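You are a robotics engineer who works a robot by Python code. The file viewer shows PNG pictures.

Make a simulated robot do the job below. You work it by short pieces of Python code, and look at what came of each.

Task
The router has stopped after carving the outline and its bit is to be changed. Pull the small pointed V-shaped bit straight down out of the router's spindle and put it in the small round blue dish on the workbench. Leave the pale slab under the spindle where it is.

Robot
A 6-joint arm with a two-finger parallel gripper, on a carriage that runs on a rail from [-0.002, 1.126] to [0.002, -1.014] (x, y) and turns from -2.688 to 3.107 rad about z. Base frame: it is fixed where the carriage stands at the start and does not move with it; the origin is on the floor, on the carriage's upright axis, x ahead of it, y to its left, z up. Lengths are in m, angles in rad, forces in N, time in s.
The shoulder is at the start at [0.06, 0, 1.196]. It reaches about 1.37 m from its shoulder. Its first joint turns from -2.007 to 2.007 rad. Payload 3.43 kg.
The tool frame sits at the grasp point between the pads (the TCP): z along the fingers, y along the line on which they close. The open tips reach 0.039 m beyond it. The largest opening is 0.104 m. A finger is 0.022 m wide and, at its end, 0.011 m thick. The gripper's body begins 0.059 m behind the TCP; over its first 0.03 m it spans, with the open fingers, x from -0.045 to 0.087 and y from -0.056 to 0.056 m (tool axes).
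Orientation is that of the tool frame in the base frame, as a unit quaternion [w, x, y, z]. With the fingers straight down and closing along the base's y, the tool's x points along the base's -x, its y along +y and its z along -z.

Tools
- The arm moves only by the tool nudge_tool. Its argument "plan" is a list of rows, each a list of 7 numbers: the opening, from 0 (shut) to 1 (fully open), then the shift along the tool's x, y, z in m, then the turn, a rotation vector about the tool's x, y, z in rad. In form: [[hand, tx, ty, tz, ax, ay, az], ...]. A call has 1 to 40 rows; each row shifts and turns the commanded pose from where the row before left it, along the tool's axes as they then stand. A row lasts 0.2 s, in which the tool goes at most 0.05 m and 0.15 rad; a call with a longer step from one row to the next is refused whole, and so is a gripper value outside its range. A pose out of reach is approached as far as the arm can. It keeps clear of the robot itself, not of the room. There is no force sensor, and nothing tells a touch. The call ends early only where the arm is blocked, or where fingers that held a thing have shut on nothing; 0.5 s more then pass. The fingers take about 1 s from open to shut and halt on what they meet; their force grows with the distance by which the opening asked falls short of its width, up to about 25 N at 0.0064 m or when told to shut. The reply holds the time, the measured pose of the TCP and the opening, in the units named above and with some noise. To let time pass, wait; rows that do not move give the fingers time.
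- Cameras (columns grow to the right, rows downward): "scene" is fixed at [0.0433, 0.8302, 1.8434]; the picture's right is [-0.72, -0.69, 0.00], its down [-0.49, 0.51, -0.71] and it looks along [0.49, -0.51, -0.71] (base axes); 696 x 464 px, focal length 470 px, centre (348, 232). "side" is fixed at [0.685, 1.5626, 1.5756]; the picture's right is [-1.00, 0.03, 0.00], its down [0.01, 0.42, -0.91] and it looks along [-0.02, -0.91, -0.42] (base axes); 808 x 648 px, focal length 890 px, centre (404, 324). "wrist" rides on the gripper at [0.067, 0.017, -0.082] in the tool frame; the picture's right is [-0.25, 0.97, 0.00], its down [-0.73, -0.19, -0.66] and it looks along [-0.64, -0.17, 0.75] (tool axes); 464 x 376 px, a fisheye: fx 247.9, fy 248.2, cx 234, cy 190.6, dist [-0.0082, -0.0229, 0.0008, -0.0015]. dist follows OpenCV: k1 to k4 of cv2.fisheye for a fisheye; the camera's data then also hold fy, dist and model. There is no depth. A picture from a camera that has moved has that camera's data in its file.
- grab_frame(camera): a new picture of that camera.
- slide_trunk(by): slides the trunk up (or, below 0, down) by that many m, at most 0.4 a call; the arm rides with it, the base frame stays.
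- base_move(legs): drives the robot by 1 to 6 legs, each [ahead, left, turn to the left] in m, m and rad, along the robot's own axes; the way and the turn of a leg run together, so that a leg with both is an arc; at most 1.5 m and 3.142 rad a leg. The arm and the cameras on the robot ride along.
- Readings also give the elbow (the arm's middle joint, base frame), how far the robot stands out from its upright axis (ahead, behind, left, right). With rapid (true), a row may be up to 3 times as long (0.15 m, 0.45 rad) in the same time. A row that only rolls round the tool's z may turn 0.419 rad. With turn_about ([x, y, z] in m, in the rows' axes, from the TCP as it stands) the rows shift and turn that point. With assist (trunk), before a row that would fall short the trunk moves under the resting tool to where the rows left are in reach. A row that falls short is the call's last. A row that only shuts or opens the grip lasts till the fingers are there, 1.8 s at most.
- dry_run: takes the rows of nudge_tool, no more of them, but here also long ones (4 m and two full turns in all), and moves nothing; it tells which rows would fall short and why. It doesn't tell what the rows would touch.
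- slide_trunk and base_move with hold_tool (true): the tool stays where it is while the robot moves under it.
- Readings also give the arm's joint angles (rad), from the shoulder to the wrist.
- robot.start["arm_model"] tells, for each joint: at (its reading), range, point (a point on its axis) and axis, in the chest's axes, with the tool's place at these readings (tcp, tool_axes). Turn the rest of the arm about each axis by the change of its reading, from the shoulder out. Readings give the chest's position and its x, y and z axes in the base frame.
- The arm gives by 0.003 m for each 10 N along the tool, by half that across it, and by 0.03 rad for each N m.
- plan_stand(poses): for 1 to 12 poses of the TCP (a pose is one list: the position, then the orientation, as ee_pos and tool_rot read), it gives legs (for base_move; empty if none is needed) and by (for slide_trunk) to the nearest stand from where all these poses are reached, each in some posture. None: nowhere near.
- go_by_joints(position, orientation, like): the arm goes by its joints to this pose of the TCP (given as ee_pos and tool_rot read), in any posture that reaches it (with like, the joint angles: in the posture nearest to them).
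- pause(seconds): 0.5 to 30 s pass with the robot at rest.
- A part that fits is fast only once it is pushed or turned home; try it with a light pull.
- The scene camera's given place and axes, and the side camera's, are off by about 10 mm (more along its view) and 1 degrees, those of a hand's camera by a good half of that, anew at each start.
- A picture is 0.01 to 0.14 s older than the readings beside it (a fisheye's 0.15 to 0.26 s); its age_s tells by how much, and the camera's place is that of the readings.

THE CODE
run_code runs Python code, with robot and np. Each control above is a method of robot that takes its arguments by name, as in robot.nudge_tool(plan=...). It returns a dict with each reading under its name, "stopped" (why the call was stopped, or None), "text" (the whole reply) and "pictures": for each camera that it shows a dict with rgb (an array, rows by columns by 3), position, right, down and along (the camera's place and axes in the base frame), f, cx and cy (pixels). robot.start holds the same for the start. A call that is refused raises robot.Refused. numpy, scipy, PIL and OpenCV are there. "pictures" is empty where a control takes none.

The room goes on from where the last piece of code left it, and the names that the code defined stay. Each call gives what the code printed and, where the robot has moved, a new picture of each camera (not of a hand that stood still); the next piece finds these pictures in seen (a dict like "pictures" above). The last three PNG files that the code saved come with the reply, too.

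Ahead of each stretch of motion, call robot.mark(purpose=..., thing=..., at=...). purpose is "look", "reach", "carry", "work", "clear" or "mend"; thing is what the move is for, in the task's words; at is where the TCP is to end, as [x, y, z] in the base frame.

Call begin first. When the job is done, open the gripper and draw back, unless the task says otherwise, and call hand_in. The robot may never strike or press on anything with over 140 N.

Request:
begin()

```text
The code runs in /workdir/runs/start0.
clock: 0.0
ee_pos: [0.3917, -0.0435, 1.3154]
tool_rot: [-0.002, 0.061, 0.998, -0.001]
gripper_width: 0.1042
joint angles: [0.133, -0.007, 0.0, 2.56, -0.002, 0.593, -0.009]
elbow: [0.0995, -0.0025, 1.8867]
trunk travel left (down, up): [-0.811, 0.179]
robot x, y, heading: [0.0012, -0.0012, -0.0]
stands out: [0.457, 0.247, 1.356, 1.245]
chest position: [0.0001, -0.0003, 1.1957]
chest axes: [[1.0, 0.0, 0.0], [0.0, 1.0, 0.0], [0.0, 0.0, 1.0]]
at 0 s; pictures: scene, wrist, side
```

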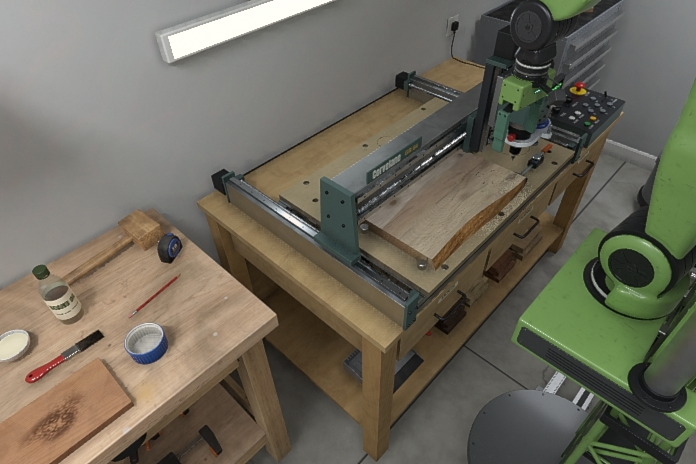

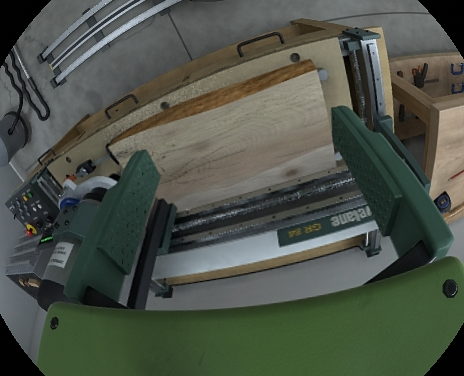

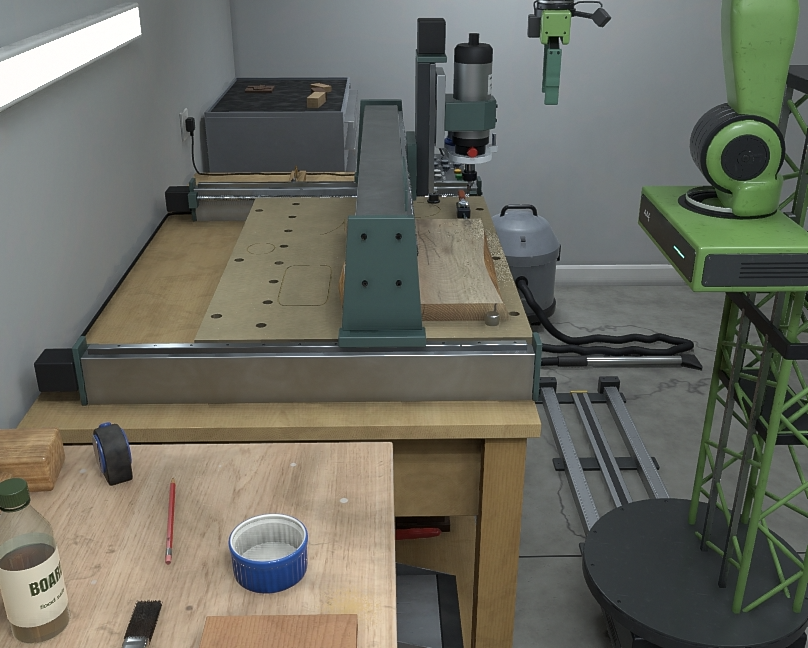

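```python
from PIL import Image
import cv2
print(robot.start.keys())
print(robot.start['arm_model'])
P=robot.start['pictures']
for k,v in P.items():
    print(k,{a:b for a,b in v.items() if a!='rgb'})
def crop(p,box,s,name):
    im=Image.fromarray(p['rgb'] if isinstance(p,dict) else p).crop(box)
    im=im.resize((im.width*s,im.height*s),Image.BICUBIC); im.save(name)
crop(P['scene'],(470,90,590,200),8,'a.png')
crop(P['side'],(420,120,520,240),8,'b.png')
crop(P['wrist'],(0,130,170,300),6,'c.png')
```

```text
dict_keys(['stopped', 'text', 'clock', 'ee_pos', 'tool_rot', 'gripper_width', 'joint angles', 'elbow', 'trunk travel left (down, up)', 'robot x, y, heading', 'stands out', 'chest position', 'chest axes', 'pictures', 'arm_model'])
{'at': [0.1323, -0.00716, 0.0, 2.56005, -0.00244, 0.59341, -0.00785], 'range': [[-1.95477, 1.95477], [-0.31416, 2.70526], [0.0, 0.0], [0.03491, 2.56563], [-2.86234, 2.86234], [-2.00713, 2.00713], [-3.00197, 3.00197]], 'point': [[0.06, 0.0, -0.1], [0.06, 0.0, 0.0], [0.0585, 0.0002, 0.207], [0.1011, -0.0055, 0.6903], [0.2204, -0.0213, 0.5937], [0.3926, -0.0442, 0.3335], [0.3923, -0.0443, 0.2635]], 'axis': [[0.0, 0.0, -1.0], [0.1319, 0.9913, 0.0], [0.0, 0.0, 0.0], [0.1319, 0.9913, 0.0], [0.5504, -0.0732, -0.8317], [0.1298, 0.9915, -0.0014], [-0.0049, -0.0007, -1.0]], 'slides': [False, False, False, False, False, False, False], 'tcp': [0.3915, -0.0444, 0.119], 'tool_axes': [[-0.9925, 0.122, 0.0047], [0.122, 0.9925, -0.0013], [-0.0049, -0.0007, -1.0]]}
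scene {'position': array([0.0433, 0.8302, 1.8434]), 'right': array([-0.7209, -0.693 ,  0.    ]), 'down': array([-0.4912,  0.511 , -0.7053]), 'along': array([ 0.4888, -0.5085, -0.7089]), 'f': 469.6, 'cx': 348.0, 'cy': 232.0, 'age_s': 0.07}
wrist {'position': array([ 0.3287, -0.0188,  1.3971]), 'right': array([ 0.3693,  0.9293, -0.0046]), 'down': array([ 0.7035, -0.2765,  0.6547]), 'along': array([ 0.6071, -0.245 , -0.7559]), 'f': 247.9, 'cx': 234.0, 'cy': 190.6, 'fy': 248.2, 'dist': array([-0.0082, -0.0229,  0.0008, -0.0015]), 'model': 'fisheye', 'age_s': 0.234}
side {'position': array([0.685 , 1.5626, 1.5756]), 'right': array([-0.9997,  0.0264,  0.    ]), 'down': array([ 0.0111,  0.4189, -0.908 ]), 'along': array([-0.024 , -0.9076, -0.4191]), 'f': 890.2, 'cx': 404.0, 'cy': 324.0, 'age_s': 0.064}
at 0 s; pictures: a.png, b.png, c.png
```

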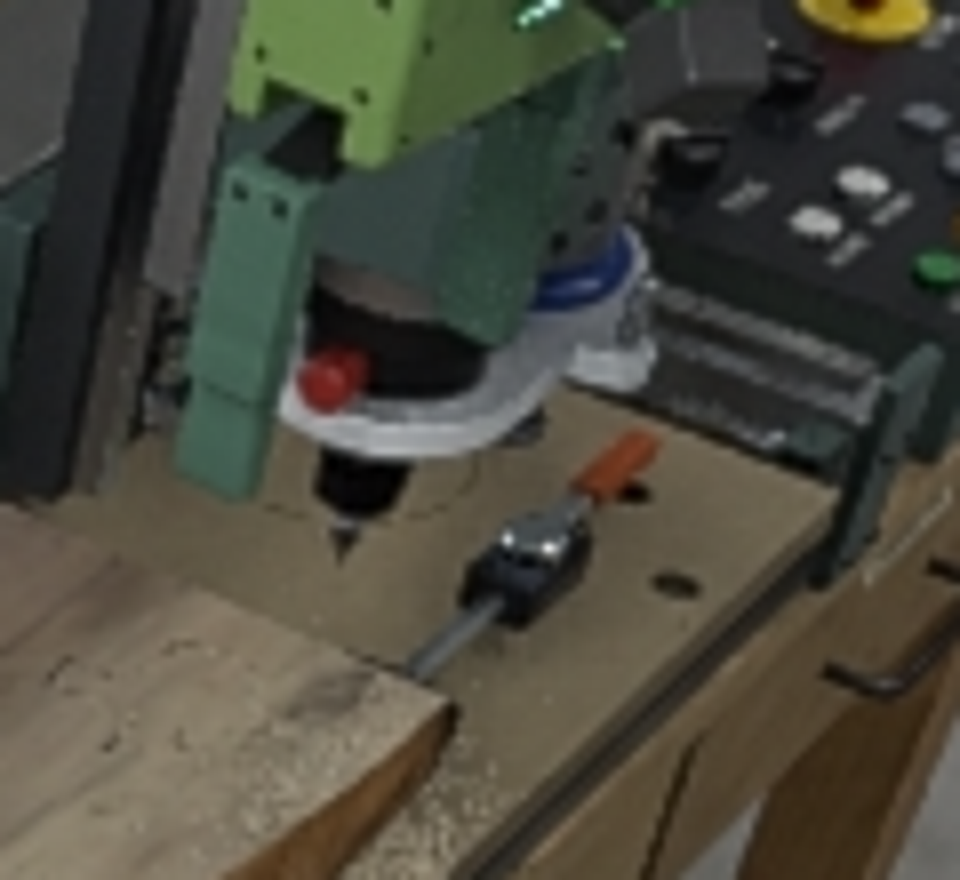

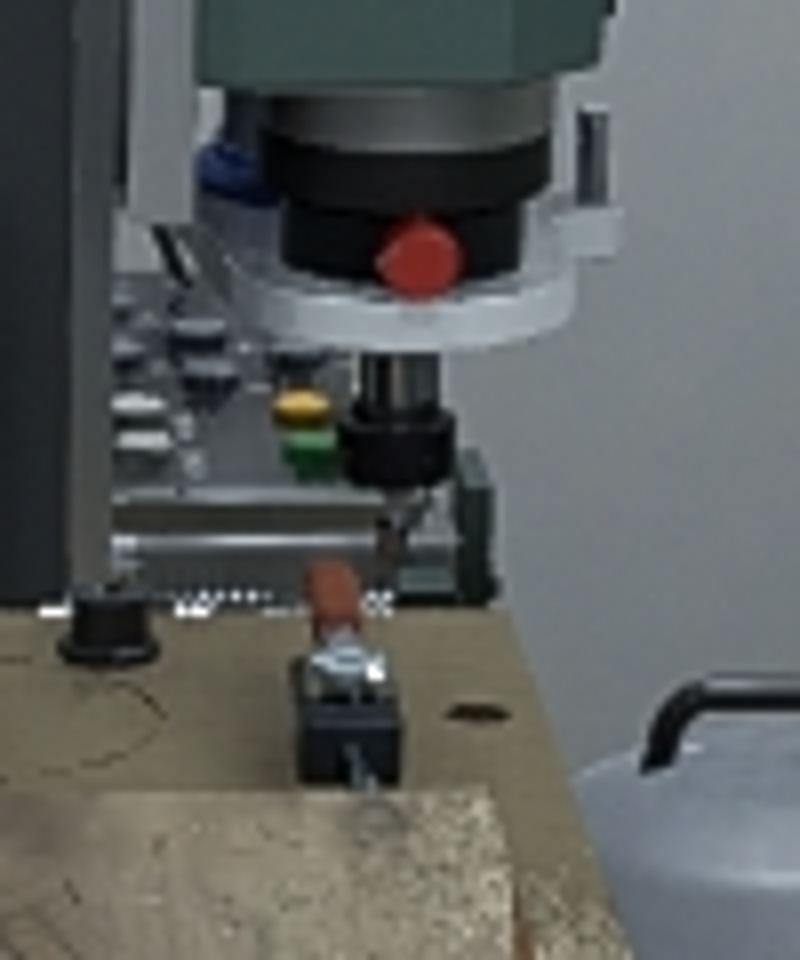

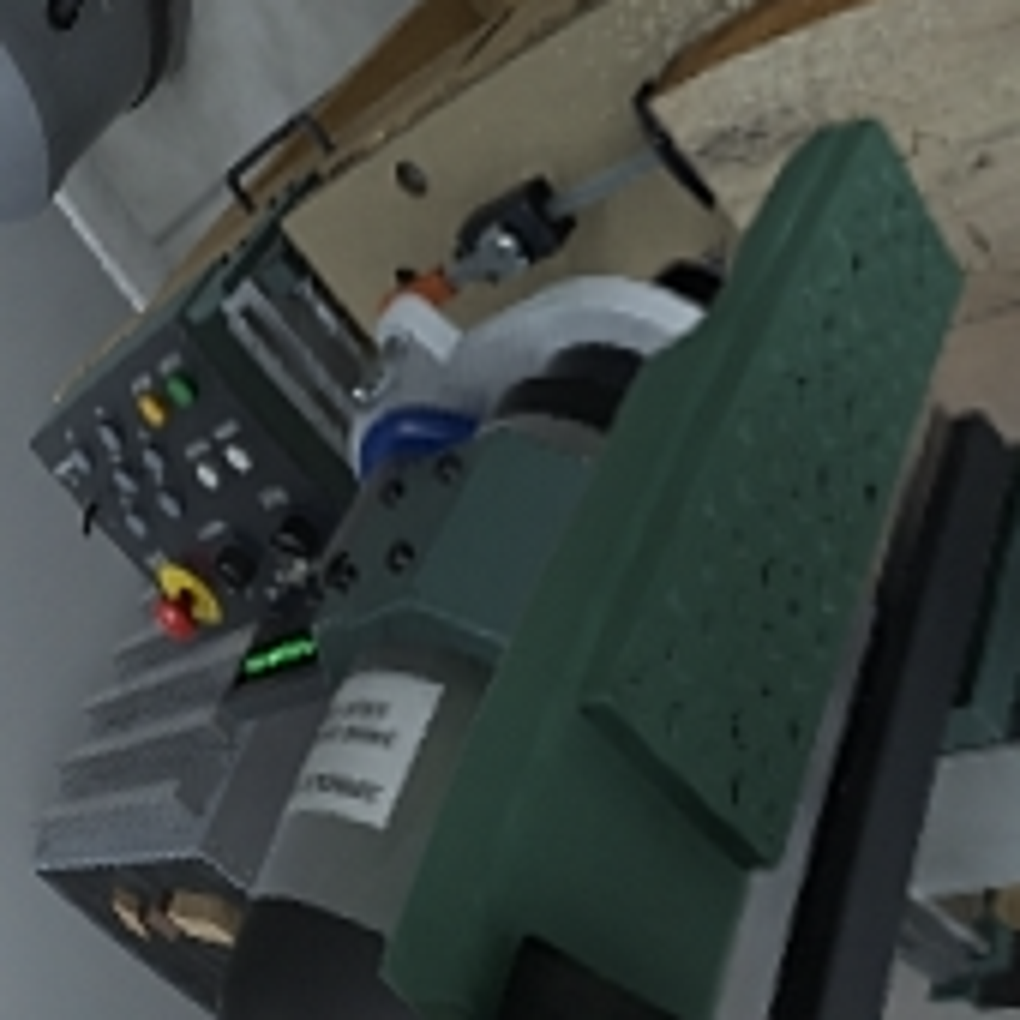

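```python
from scipy.spatial.transform import Rotation as Rot
np.set_printoptions(precision=4,suppress=True)
def ray(p,u,v):
    if p.get('model')=='fisheye':
        K=np.array([[p['f'],0,p['cx']],[0,p['fy'],p['cy']],[0,0,1.]])
        xd=(u-p['cx'])/p['f']; yd=(v-p['cy'])/p['fy']; rd=np.hypot(xd,yd)
        th=rd; k=p['dist']
        for i in range(30):
            th=rd/(1+k[0]*th**2+k[1]*th**4+k[2]*th**6+k[3]*th**8)
        c=np.array([np.sin(th)*xd/max(rd,1e-9),np.sin(th)*yd/max(rd,1e-9),np.cos(th)])
    else:
        c=np.array([(u-p['cx'])/p['f'],(v-p['cy'])/p['f'],1.])
    d=c[0]*np.array(p['right'])+c[1]*np.array(p['down'])+c[2]*np.array(p['along'])
    return np.array(p['position']),d/np.linalg.norm(d)
def proj(p,X):
    d=np.array(X)-p['position']; c=np.array([d@p['right'],d@p['down'],d@p['along']])
    if p.get('model')=='fisheye':
        r=np.hypot(c[0],c[1]); th=np.arctan2(r,c[2]); k=p['dist']
        rd=th*(1+k[0]*th**2+k[1]*th**4+k[2]*th**6+k[3]*th**8)
        return np.array([p['cx']+p['f']*rd*c[0]/r,p['cy']+p['fy']*rd*c[1]/r])
    return np.array([p['cx']+p['f']*c[0]/c[2],p['cy']+p['f']*c[1]/c[2]])
def tri(*rs):
    A=np.zeros((3,3));b=np.zeros(3)
    for o,d in rs:
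        M=np.eye(3)-np.outer(d,d);A+=M;b+=M@o
    X=np.linalg.solve(A,b)
    return X,[round(float(np.linalg.norm(np.cross(X-o,d))),4) for o,d in rs]
def onz(r,z):
    o,d=r; return o+d*(z-o[2])/d[2]
def avg(cam,n=6):
    fs=[robot.grab_frame(camera=cam)['pictures'][cam] for i in range(n)]
    p=dict(fs[-1]); p['rgb']=np.mean([f['rgb'].astype(float) for f in fs],0).round().astype(np.uint8)
    for k in ['position','right','down','along']: p[k]=np.mean([f[k] for f in fs],0)
    return p
S0=avg('scene');D0=avg('side');W0=avg('wrist')
crop(S0,(495,125,545,175),18,'a.png')
crop(D0,(445,150,495,200),18,'b.png')
crop(W0,(0,0,464,376),3,'c.png')
print('tip',tri(ray(S0,512.5,160.3),ray(D0,469,191)))
print('red',tri(ray(S0,510.8,137.7),ray(D0,472.7,152.5)))
print('dish',tri(ray(S0,145,339.5),ray(D0,269,537)))
print('slab corner far',tri(ray(S0,526.5,177.5),ray(D0,481.5,219)))
print('slab corner near',tri(ray(S0,432,261),ray(D0,502,303)))
print('bench corner',tri(ray(S0,277,315),ray(D0,393,442)))
print('tcp',proj(S0,robot.start['ee_pos']),proj(D0,robot.start['ee_pos']))
```

```text
tip (array([ 0.4847, -0.3295,  1.0128]), [0.0112, 0.0112])
red (array([ 0.4868, -0.2773,  1.1132]), [0.0085, 0.0085])
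dish (array([0.8083, 0.7234, 0.902 ]), [0.0175, 0.0175])
slab corner far (array([ 0.4484, -0.3929,  0.9292]), [0.0093, 0.0093])
slab corner near (array([0.4584, 0.0849, 0.9235]), [0.0126, 0.0126])
bench corner (array([0.6612, 0.4521, 0.8609]), [0.0145, 0.0145])
tcp [516.2573 115.5602] [545.8694  75.2364]
at 0 s; pictures: a.png, b.png, c.png
```

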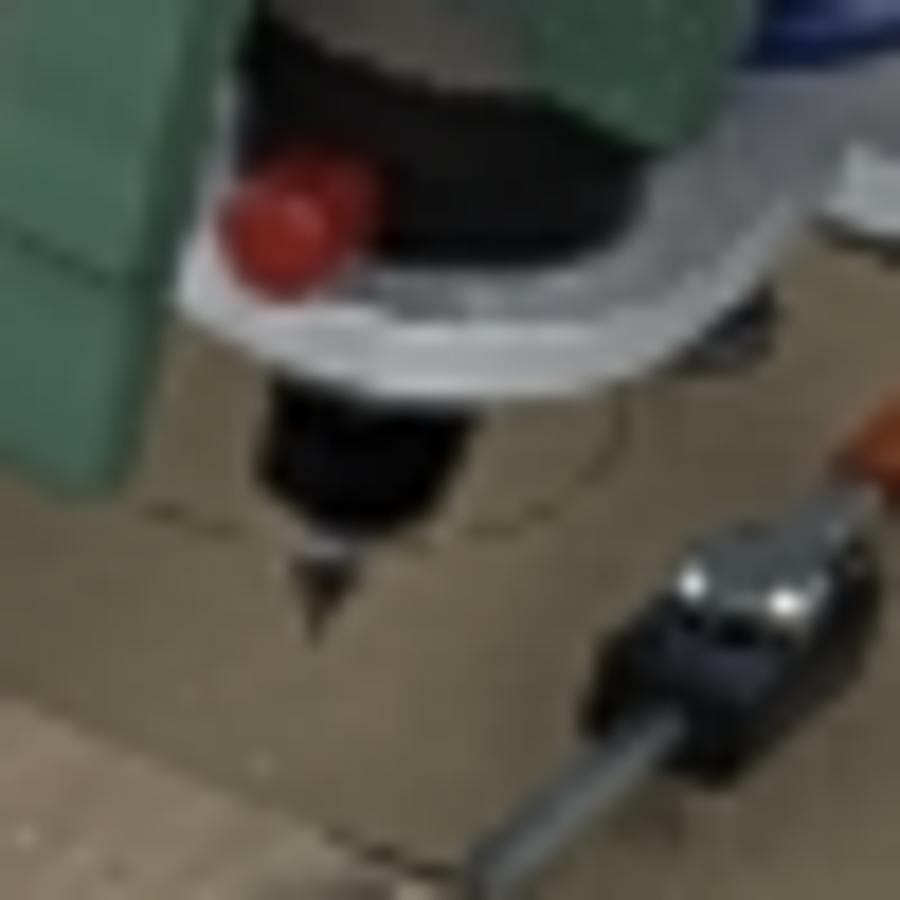

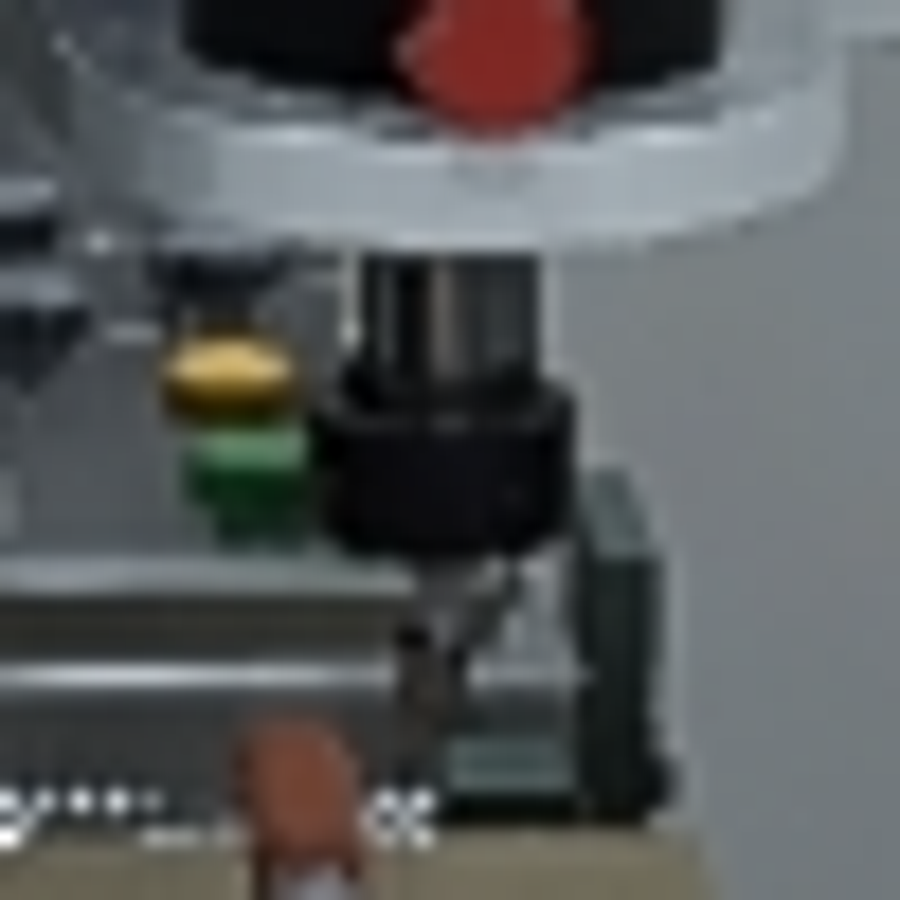

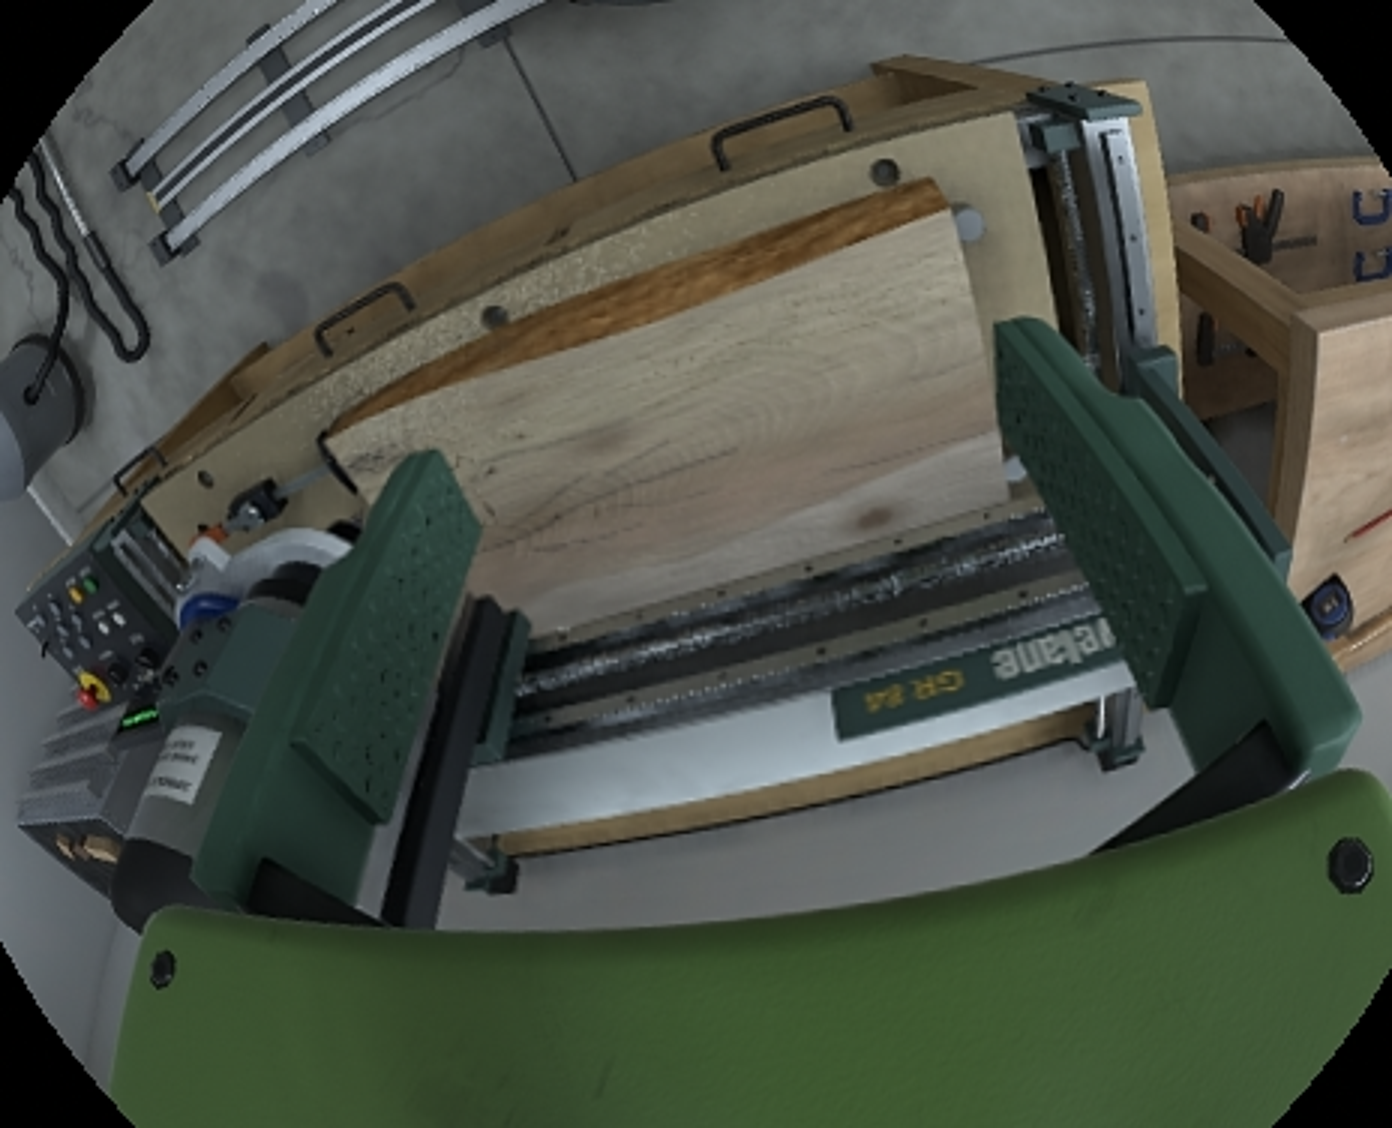

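```python
from PIL import ImageDraw
def gcrop(p,box,s,name,step=20,pts=[],gain=1.0):
    a=p['rgb'] if isinstance(p,dict) else p
    if gain!=1.0: a=(255*(a/255.)**(1/gain)).astype(np.uint8)
    im=Image.fromarray(a).crop(box)
    im=im.resize((im.width*s,im.height*s),Image.BICUBIC); d=ImageDraw.Draw(im)
    for u in range((box[0]//step+1)*step,box[2],step):
        d.text(((u-box[0])*s+2,2),str(u),fill=(255,255,0))
        for v in range((box[1]//step+1)*step,box[3],step):
            x,y=(u-box[0])*s,(v-box[1])*s
            d.line([x-3,y,x+3,y],fill=(0,255,255));d.line([x,y-3,x,y+3],fill=(0,255,255))
    for v in range((box[1]//step+1)*step,box[3],step): d.text((2,(v-box[1])*s+2),str(v),fill=(255,255,0))
    for q in pts:
        x,y=(q[0]-box[0])*s,(q[1]-box[1])*s; d.ellipse([x-3,y-3,x+3,y+3],outline=(255,0,255))
    im.save(name)
gcrop(S0,(400,20,640,340),4,'a.png',gain=1.3)
gcrop(D0,(400,0,640,400),3,'b.png',gain=1.3)
gcrop(S0,(100,160,430,400),4,'c.png',gain=1.3)
```

```text
at 0 s; pictures: a.png, b.png, c.png
```

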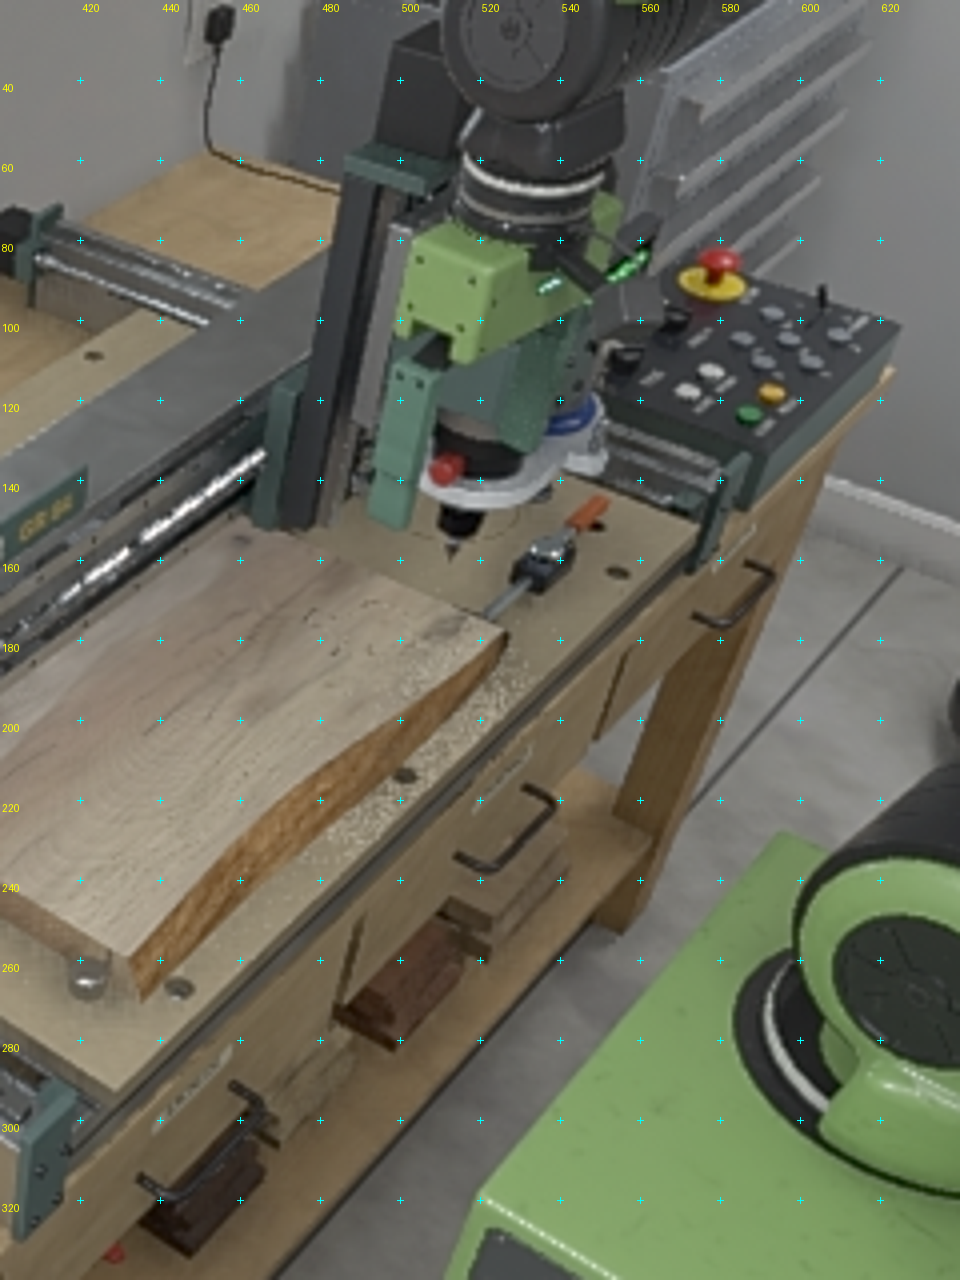

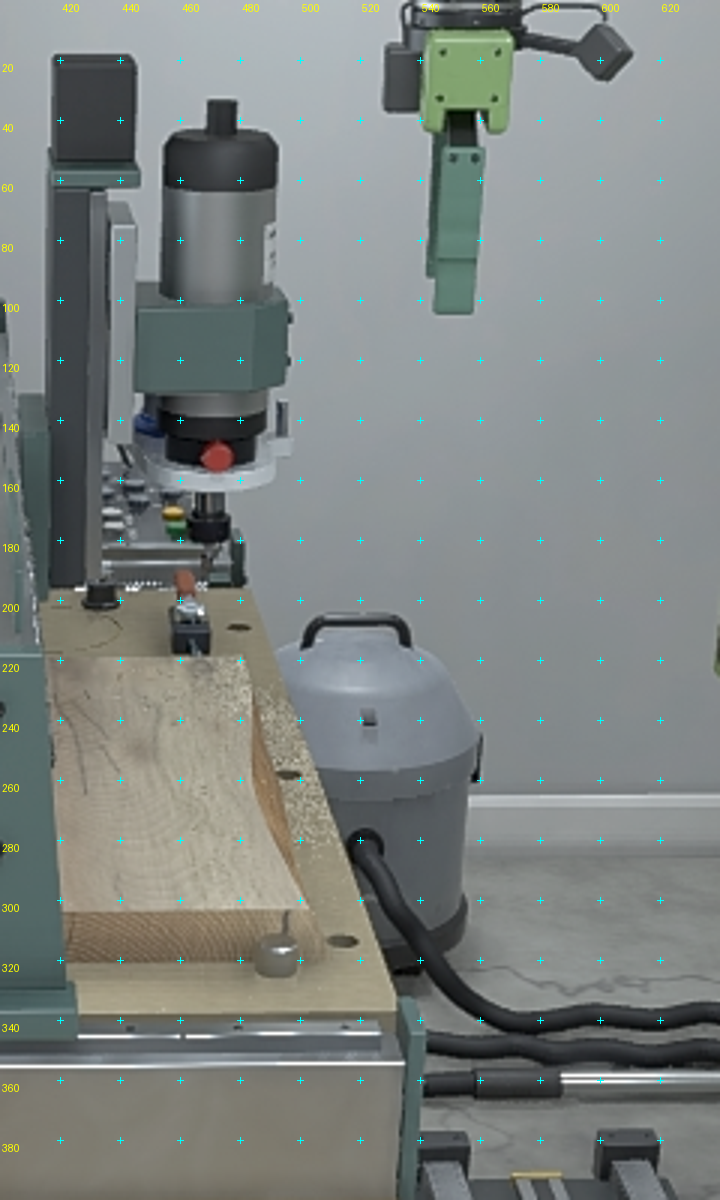

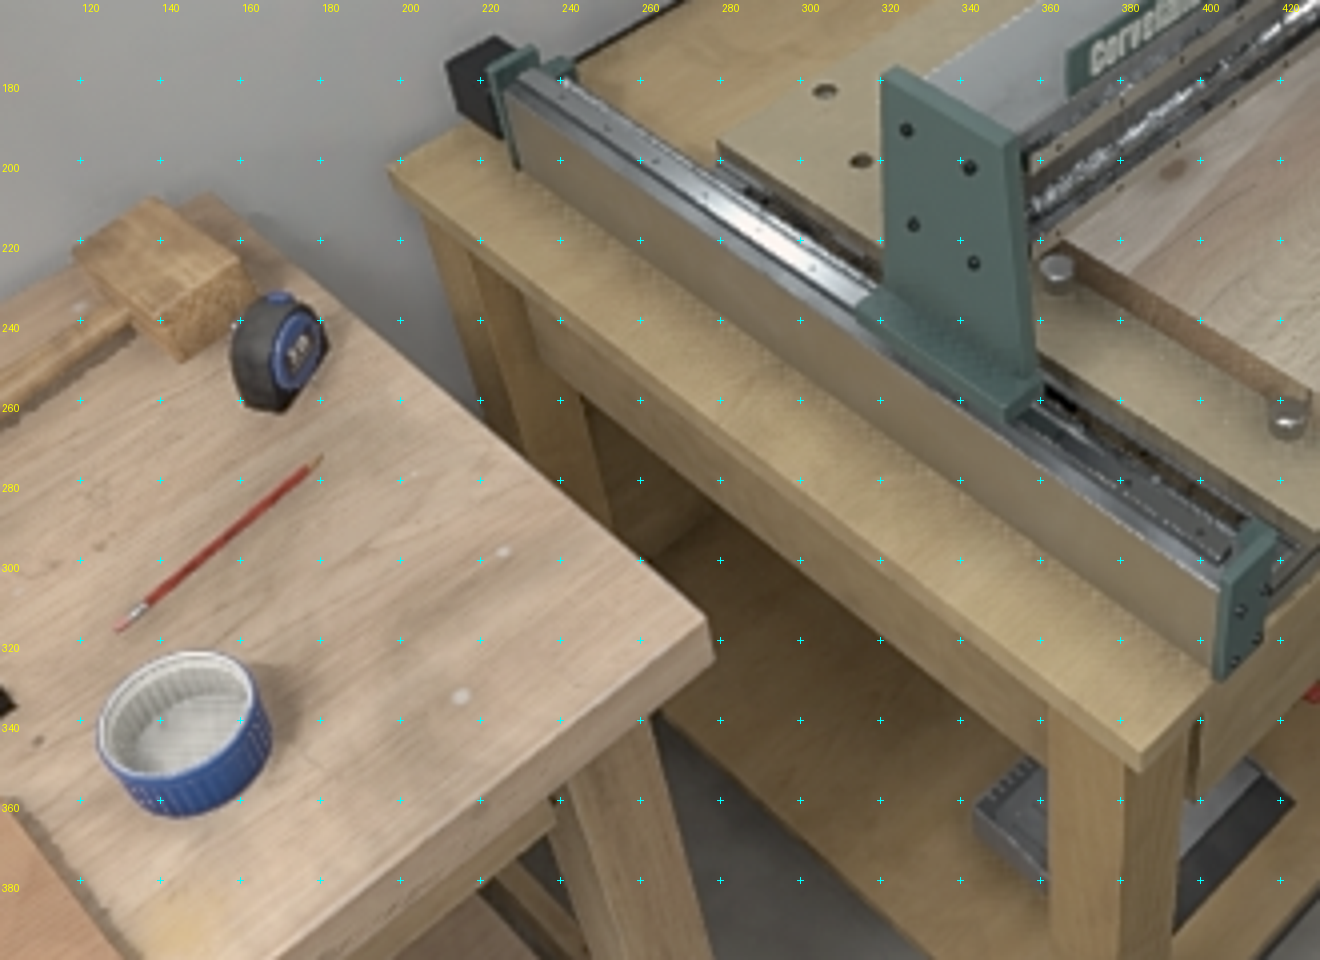

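```python
gcrop(D0,(140,400,420,648),4,'a.png',gain=1.0)
gcrop(D0,(180,190,560,450),4,'b.png',gain=1.3)
gcrop(D0,(510,0,630,120),8,'c.png',step=10,gain=1.3)
```

```text
at 0 s; pictures: a.png, b.png, c.png
```

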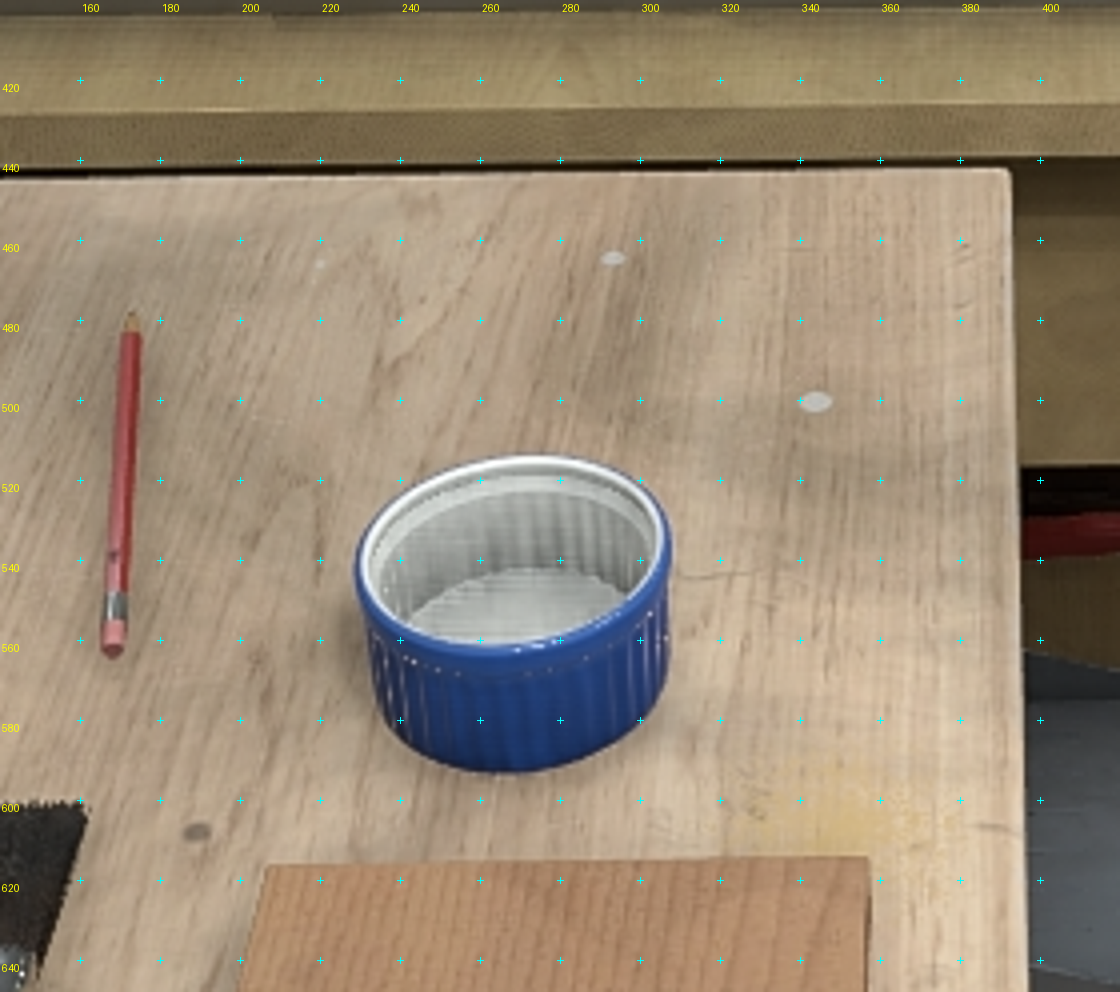

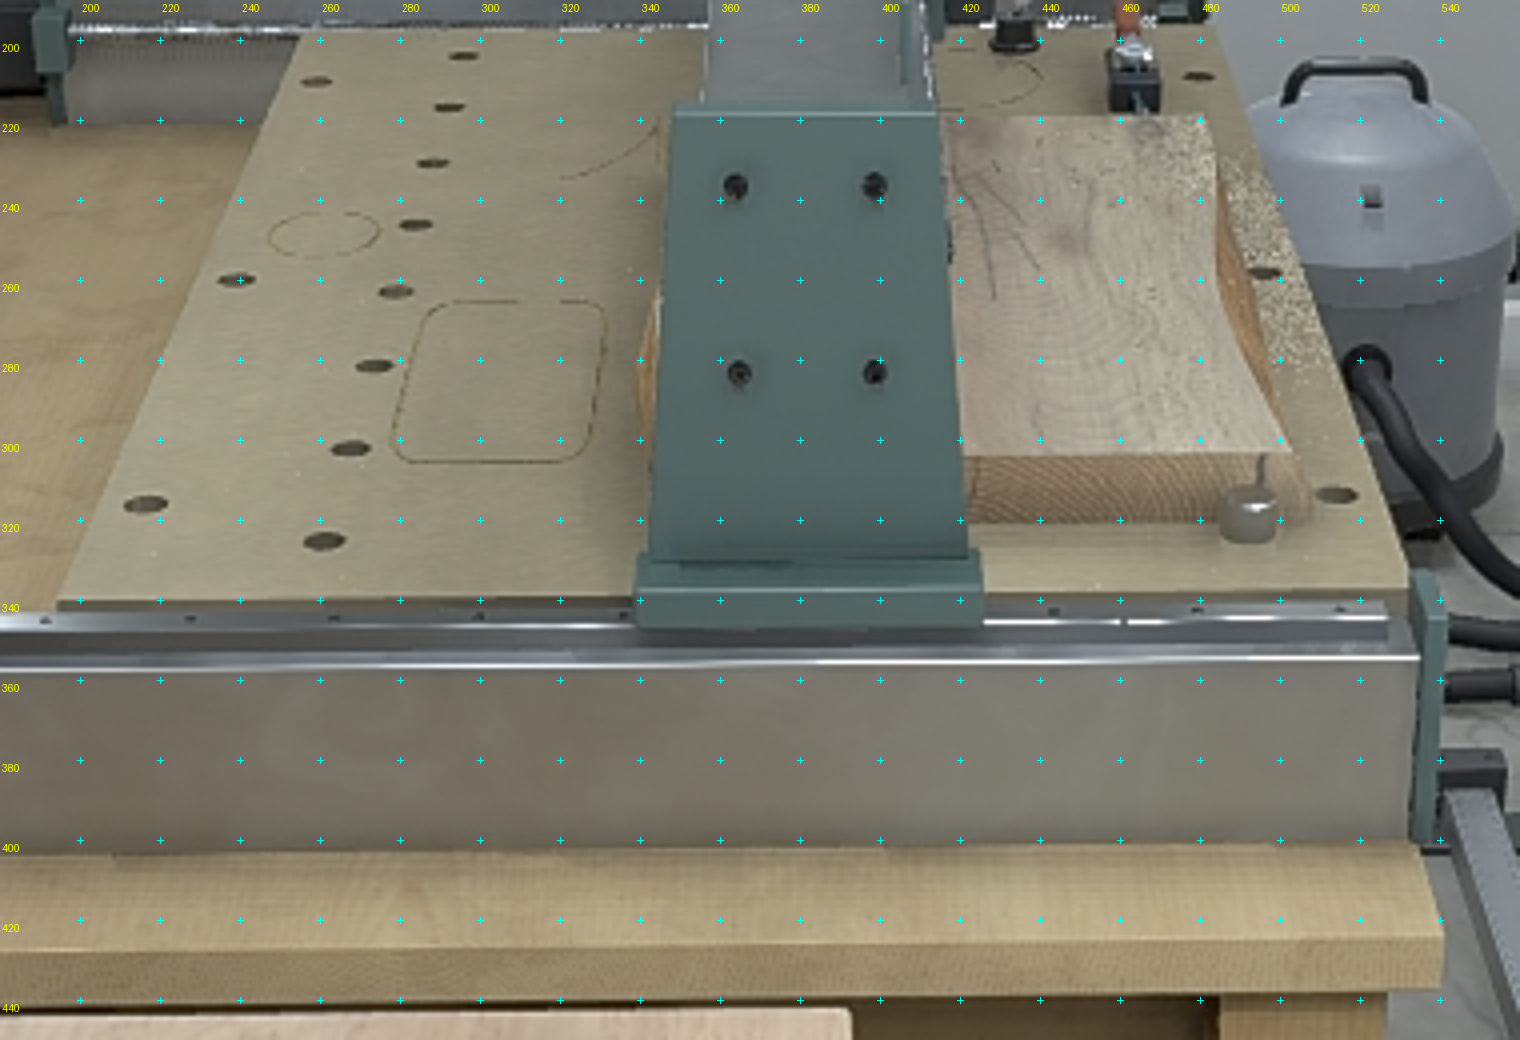

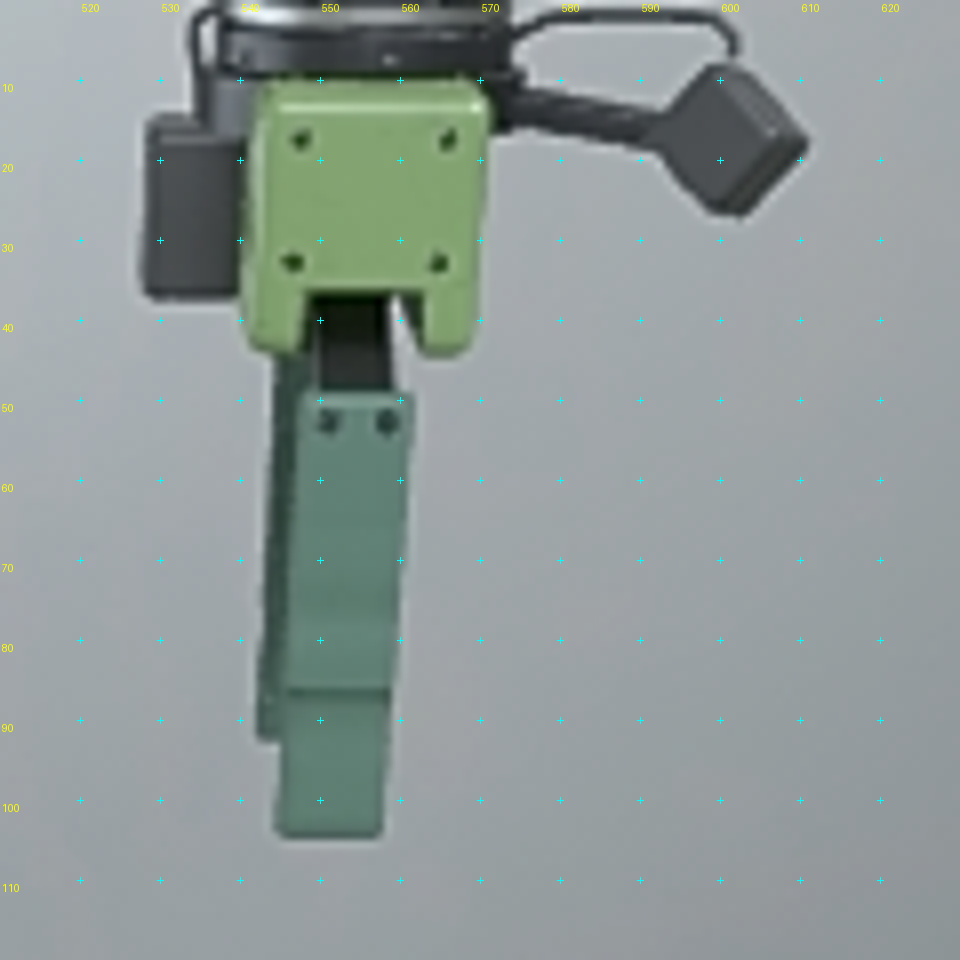

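```python
from scipy.optimize import least_squares
def q2R(q): return Rot.from_quat([q[1],q[2],q[3],q[0]]).as_matrix()
def R2q(R):
    q=Rot.from_matrix(R).as_quat(); return [float(q[3]),float(q[0]),float(q[1]),float(q[2])]
p0=np.array(robot.start['ee_pos']);R0=q2R(robot.start['tool_rot'])
sc=lambda x,y:(100+x/4,160+y/4); sa=lambda x,y:(400+x/4,20+y/4)
da=lambda x,y:(140+x/4,400+y/4); db=lambda x,y:(180+x/4,190+y/4); w3=lambda x,y:(x/3,y/3)
OBS={
'dot1':{'S':sc(503,551),'D':da(613,258)},
'dot2':{'S':sc(461,696),'D':da(815,402)},
'dot3':{'S':sc(38,741),'D':da(197,831)},
'pencil':{'S':sc(323,455),'D':da(132,312),'W0':w3(1340,540)},
'bcorner':{'S':sc(707,618),'D':da(1009,170),'W0':w3(1316,329)},
'sc1':{'S':sc(907,130),'D':db(735,186)},'sc2':{'S':sc(970,168),'D':db(874,185)},
'sc3':{'S':sc(914,225),'D':db(739,373)},'sc4':{'S':sc(974,263),'D':db(874,372)},
'h1':{'S':sc(825,91),'D':db(145,504)},'h2':{'S':sc(861,161),'D':db(324,541)},
'hn':{'S':sa(179,989),'D':db(1336,494),'W0':w3(884,172)},
'hm':{'S':sa(405,776),'D':db(1264,273),'W0':w3(495,316)},
'hf':{'S':sa(618,572),'D':db(1199,76),'W0':w3(206,479)},
'hb':{'S':sa(94,356),'D':db(316,81)},
'yel':{'S':sa(772,393),'D':(445+230/18,150+375/18),'W0':(152/6,130+408/6)},
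'slabn':{'S':sa(130,960),'D':db(1292,452),'W0':w3(948,208)},
'slabf':{'S':sa(503,630),'D':db(1207,116),'W0':(650/6,130+97/6)},
'red':{'S':(495+283/18,125+238/18),'D':(445+500/18,150+55/18)},
'tip':{'S':(495+315/18,125+645/18),'D':(445+432/18,150+755/18)},
'dish':{'S':sc(178,716),'D':da(514,552)},
}
KNOWN=[('S',p0+R0@[0,0.063,0.039],sa(387,526),1.0),('D',p0+R0@[0,0.063,0.039],(510+329/8,837/8),1.0),
       ('S',p0+R0@[0,-0.052,0.039],sa(515,445),1.5)]
CAM={'S':S0,'D':D0,'W0':W0}
def corr(p,x):
    A=np.array([p['right'],p['down'],p['along']]).T
    U,_,Vt=np.linalg.svd(A);A=U@Vt
    B=A@Rot.from_rotvec(x[3:6]).as_matrix()
    q=dict(p);q['position']=np.array(p['position'])+A@x[:3];q['right'],q['down'],q['along']=B.T
    return q
IDX={'S':0,'D':6,'W':12}
PLANES=[['dot1','dot2','dot3','bcorner'],['h1','h2','hn','hm','hf','hb'],['slabn','slabf'],['sc1','sc2'],['sc3','sc4']]
def BA(verbose=True):
    names=list(OBS)
    X0=[tri(*[ray(CAM[c],*uv) for c,uv in OBS[n].items()])[0] for n in names]
    sig=np.array([.008,.008,.015,.012,.012,.012]*2+[.004,.004,.007,.008,.008,.008])
    def res(x):
        C={c:corr(p,x[IDX[c[0]]:IDX[c[0]]+6]) for c,p in CAM.items()}
        r=list(x[:18]/sig); X=dict(zip(names,x[18:].reshape(-1,3)))
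        for n in names:
            for c,uv in OBS[n].items(): r+=list((proj(C[c],X[n])-uv)/(0.8 if c[0]=='W' else 0.5))
        for c,Xk,uv,s in KNOWN: r+=list((proj(C[c],Xk)-uv)/s)
        for pl in PLANES:
            z=np.array([X[n][2] for n in pl]); r+=list((z-z.mean())/0.001)
        return np.array(r)
    s=least_squares(res,np.r_[np.zeros(18),np.ravel(X0)],loss='soft_l1',f_scale=2,x_scale=0.01)
    x=s.x; cov=np.linalg.inv(s.jac.T@s.jac); sd=np.sqrt(np.diag(cov))
    C={c:corr(p,x[IDX[c[0]]:IDX[c[0]]+6]) for c,p in CAM.items()}; X=dict(zip(names,x[18:].reshape(-1,3)))
    if verbose:
        print('cost',s.cost);print(x[:18].reshape(3,6));print(sd[:18].reshape(3,6))
        for i,n in enumerate(names): print(n,X[n],sd[18+3*i:21+3*i],{c:np.round(proj(C[c],X[n])-uv,1).tolist() for c,uv in OBS[n].items()})
        for c,Xk,uv,s_ in KNOWN: print(c,proj(C[c],Xk)-uv)
    return x[:18],C,X
xc,C,X=BA()
pts=[proj(W0,p0+R0@[a*0.011,b*0.052,0.039]) for a in(-1,1) for b in (-1,1)]
print(pts)
gcrop(W0,(60,130,200,320),6,'a.png',step=10,pts=pts,gain=1.6)
gcrop(W0,(310,90,464,280),6,'b.png',step=10,pts=pts,gain=1.6)
```

```text
cost 8.496030330587779
[[-0.0031 -0.0036 -0.0096  0.0192 -0.0103  0.0176]
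 [ 0.0003 -0.0039  0.0043 -0.0022 -0.0042 -0.0042]
 [-0.0006  0.0004 -0.0018 -0.0029 -0.0016 -0.0032]]
[[0.0051 0.0043 0.0079 0.0039 0.0044 0.0035]
 [0.0061 0.0043 0.0121 0.0023 0.0037 0.0033]
 [0.003  0.003  0.003  0.0054 0.0043 0.0038]]
dot1 [0.8153 0.5154 0.8797] [0.0042 0.0054 0.004 ] {'S': [0.2, 0.1], 'D': [-0.1, 0.1]}
dot2 [0.7419 0.5997 0.8796] [0.0039 0.0056 0.004 ] {'S': [0.2, 0.2], 'D': [-0.1, -0.0]}
dot3 [0.9043 0.7932 0.8793] [0.0053 0.007  0.0041] {'S': [0.0, 0.2], 'D': [-0.0, -0.1]}
pencil [0.9733 0.551  0.8838] [0.0053 0.006  0.0042] {'S': [0.1, -0.3], 'D': [-0.0, 0.1], 'W0': [0.5, -0.4]}
bcorner [0.677  0.4595 0.8789] [0.0032 0.0048 0.004 ] {'S': [-0.3, 0.1], 'D': [0.2, -0.2], 'W0': [-0.2, 0.7]}
sc1 [0.7193 0.2226 1.1105] [0.003  0.0038 0.0025] {'S': [-0.0, -0.0], 'D': [0.0, -0.0]}
sc2 [0.6645 0.2226 1.1106] [0.0027 0.0037 0.0025] {'S': [0.0, 0.0], 'D': [-0.0, 0.0]}
sc3 [0.719  0.2222 1.0306] [0.0031 0.0039 0.0029] {'S': [-0.0, -0.0], 'D': [0.0, 0.0]}
sc4 [0.6645 0.222  1.0307] [0.0027 0.0038 0.0029] {'S': [0.0, 0.1], 'D': [-0.0, -0.0]}
h1 [0.9971 0.0591 0.9006] [0.0053 0.0052 0.0038] {'S': [-0.1, -0.1], 'D': [0.1, -0.0]}
h2 [0.91   0.1008 0.9007] [0.0046 0.0047 0.0038] {'S': [-0.1, 0.0], 'D': [0.0, -0.0]}
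hn [0.4482 0.0584 0.901 ] [0.0019 0.0033 0.0036] {'S': [0.1, -0.0], 'D': [-0.0, 0.1], 'W0': [0.0, 0.1]}
hm [ 0.448  -0.2319  0.9008] [0.0022 0.0046 0.0037] {'S': [-0.0, 0.0], 'D': [0.1, 0.0], 'W0': [0.0, 0.2]}
hf [ 0.4493 -0.5796  0.9009] [0.0031 0.0077 0.0038] {'S': [0.0, 0.1], 'D': [-0.1, 0.0], 'W0': [-0.2, -0.1]}
hb [ 0.9992 -0.5775  0.9007] [0.0061 0.0088 0.0039] {'S': [-0.1, -0.2], 'D': [0.1, 0.1]}
yel [ 0.4758 -0.9523  0.8977] [0.0043 0.0138 0.0051] {'S': [-0.0, 0.1], 'D': [-0.0, -0.0], 'W0': [-0.2, 0.2]}
slabn [0.4735 0.0868 0.9351] [0.0019 0.0033 0.0034] {'S': [-0.3, -0.3], 'D': [0.1, -0.0], 'W0': [-0.2, -0.3]}
slabf [ 0.4645 -0.3961  0.9354] [0.0026 0.0059 0.0035] {'S': [0.3, 0.3], 'D': [-0.3, -0.1], 'W0': [0.2, -0.2]}
red [ 0.5008 -0.2879  1.1161] [0.0023 0.0053 0.0027] {'S': [0.1, 0.3], 'D': [-0.2, -0.2]}
tip [ 0.5001 -0.3393  1.0155] [0.0025 0.006  0.0034] {'S': [-0.1, -0.6], 'D': [0.2, 0.3]}
dish [0.8215 0.7308 0.924 ] [0.0045 0.0065 0.0039] {'S': [-0.0, -0.2], 'D': [0.1, 0.1]}
S [-0.182  -0.4633]
D [ 0.0895 -0.0667]
S [0.3262 0.3584]
[array([159.7836, 174.6326]), array([327.3109, 138.8256]), array([144.7558, 146.0528]), array([324.8455, 104.1282])]
at 0 s; pictures: a.png, b.png
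```

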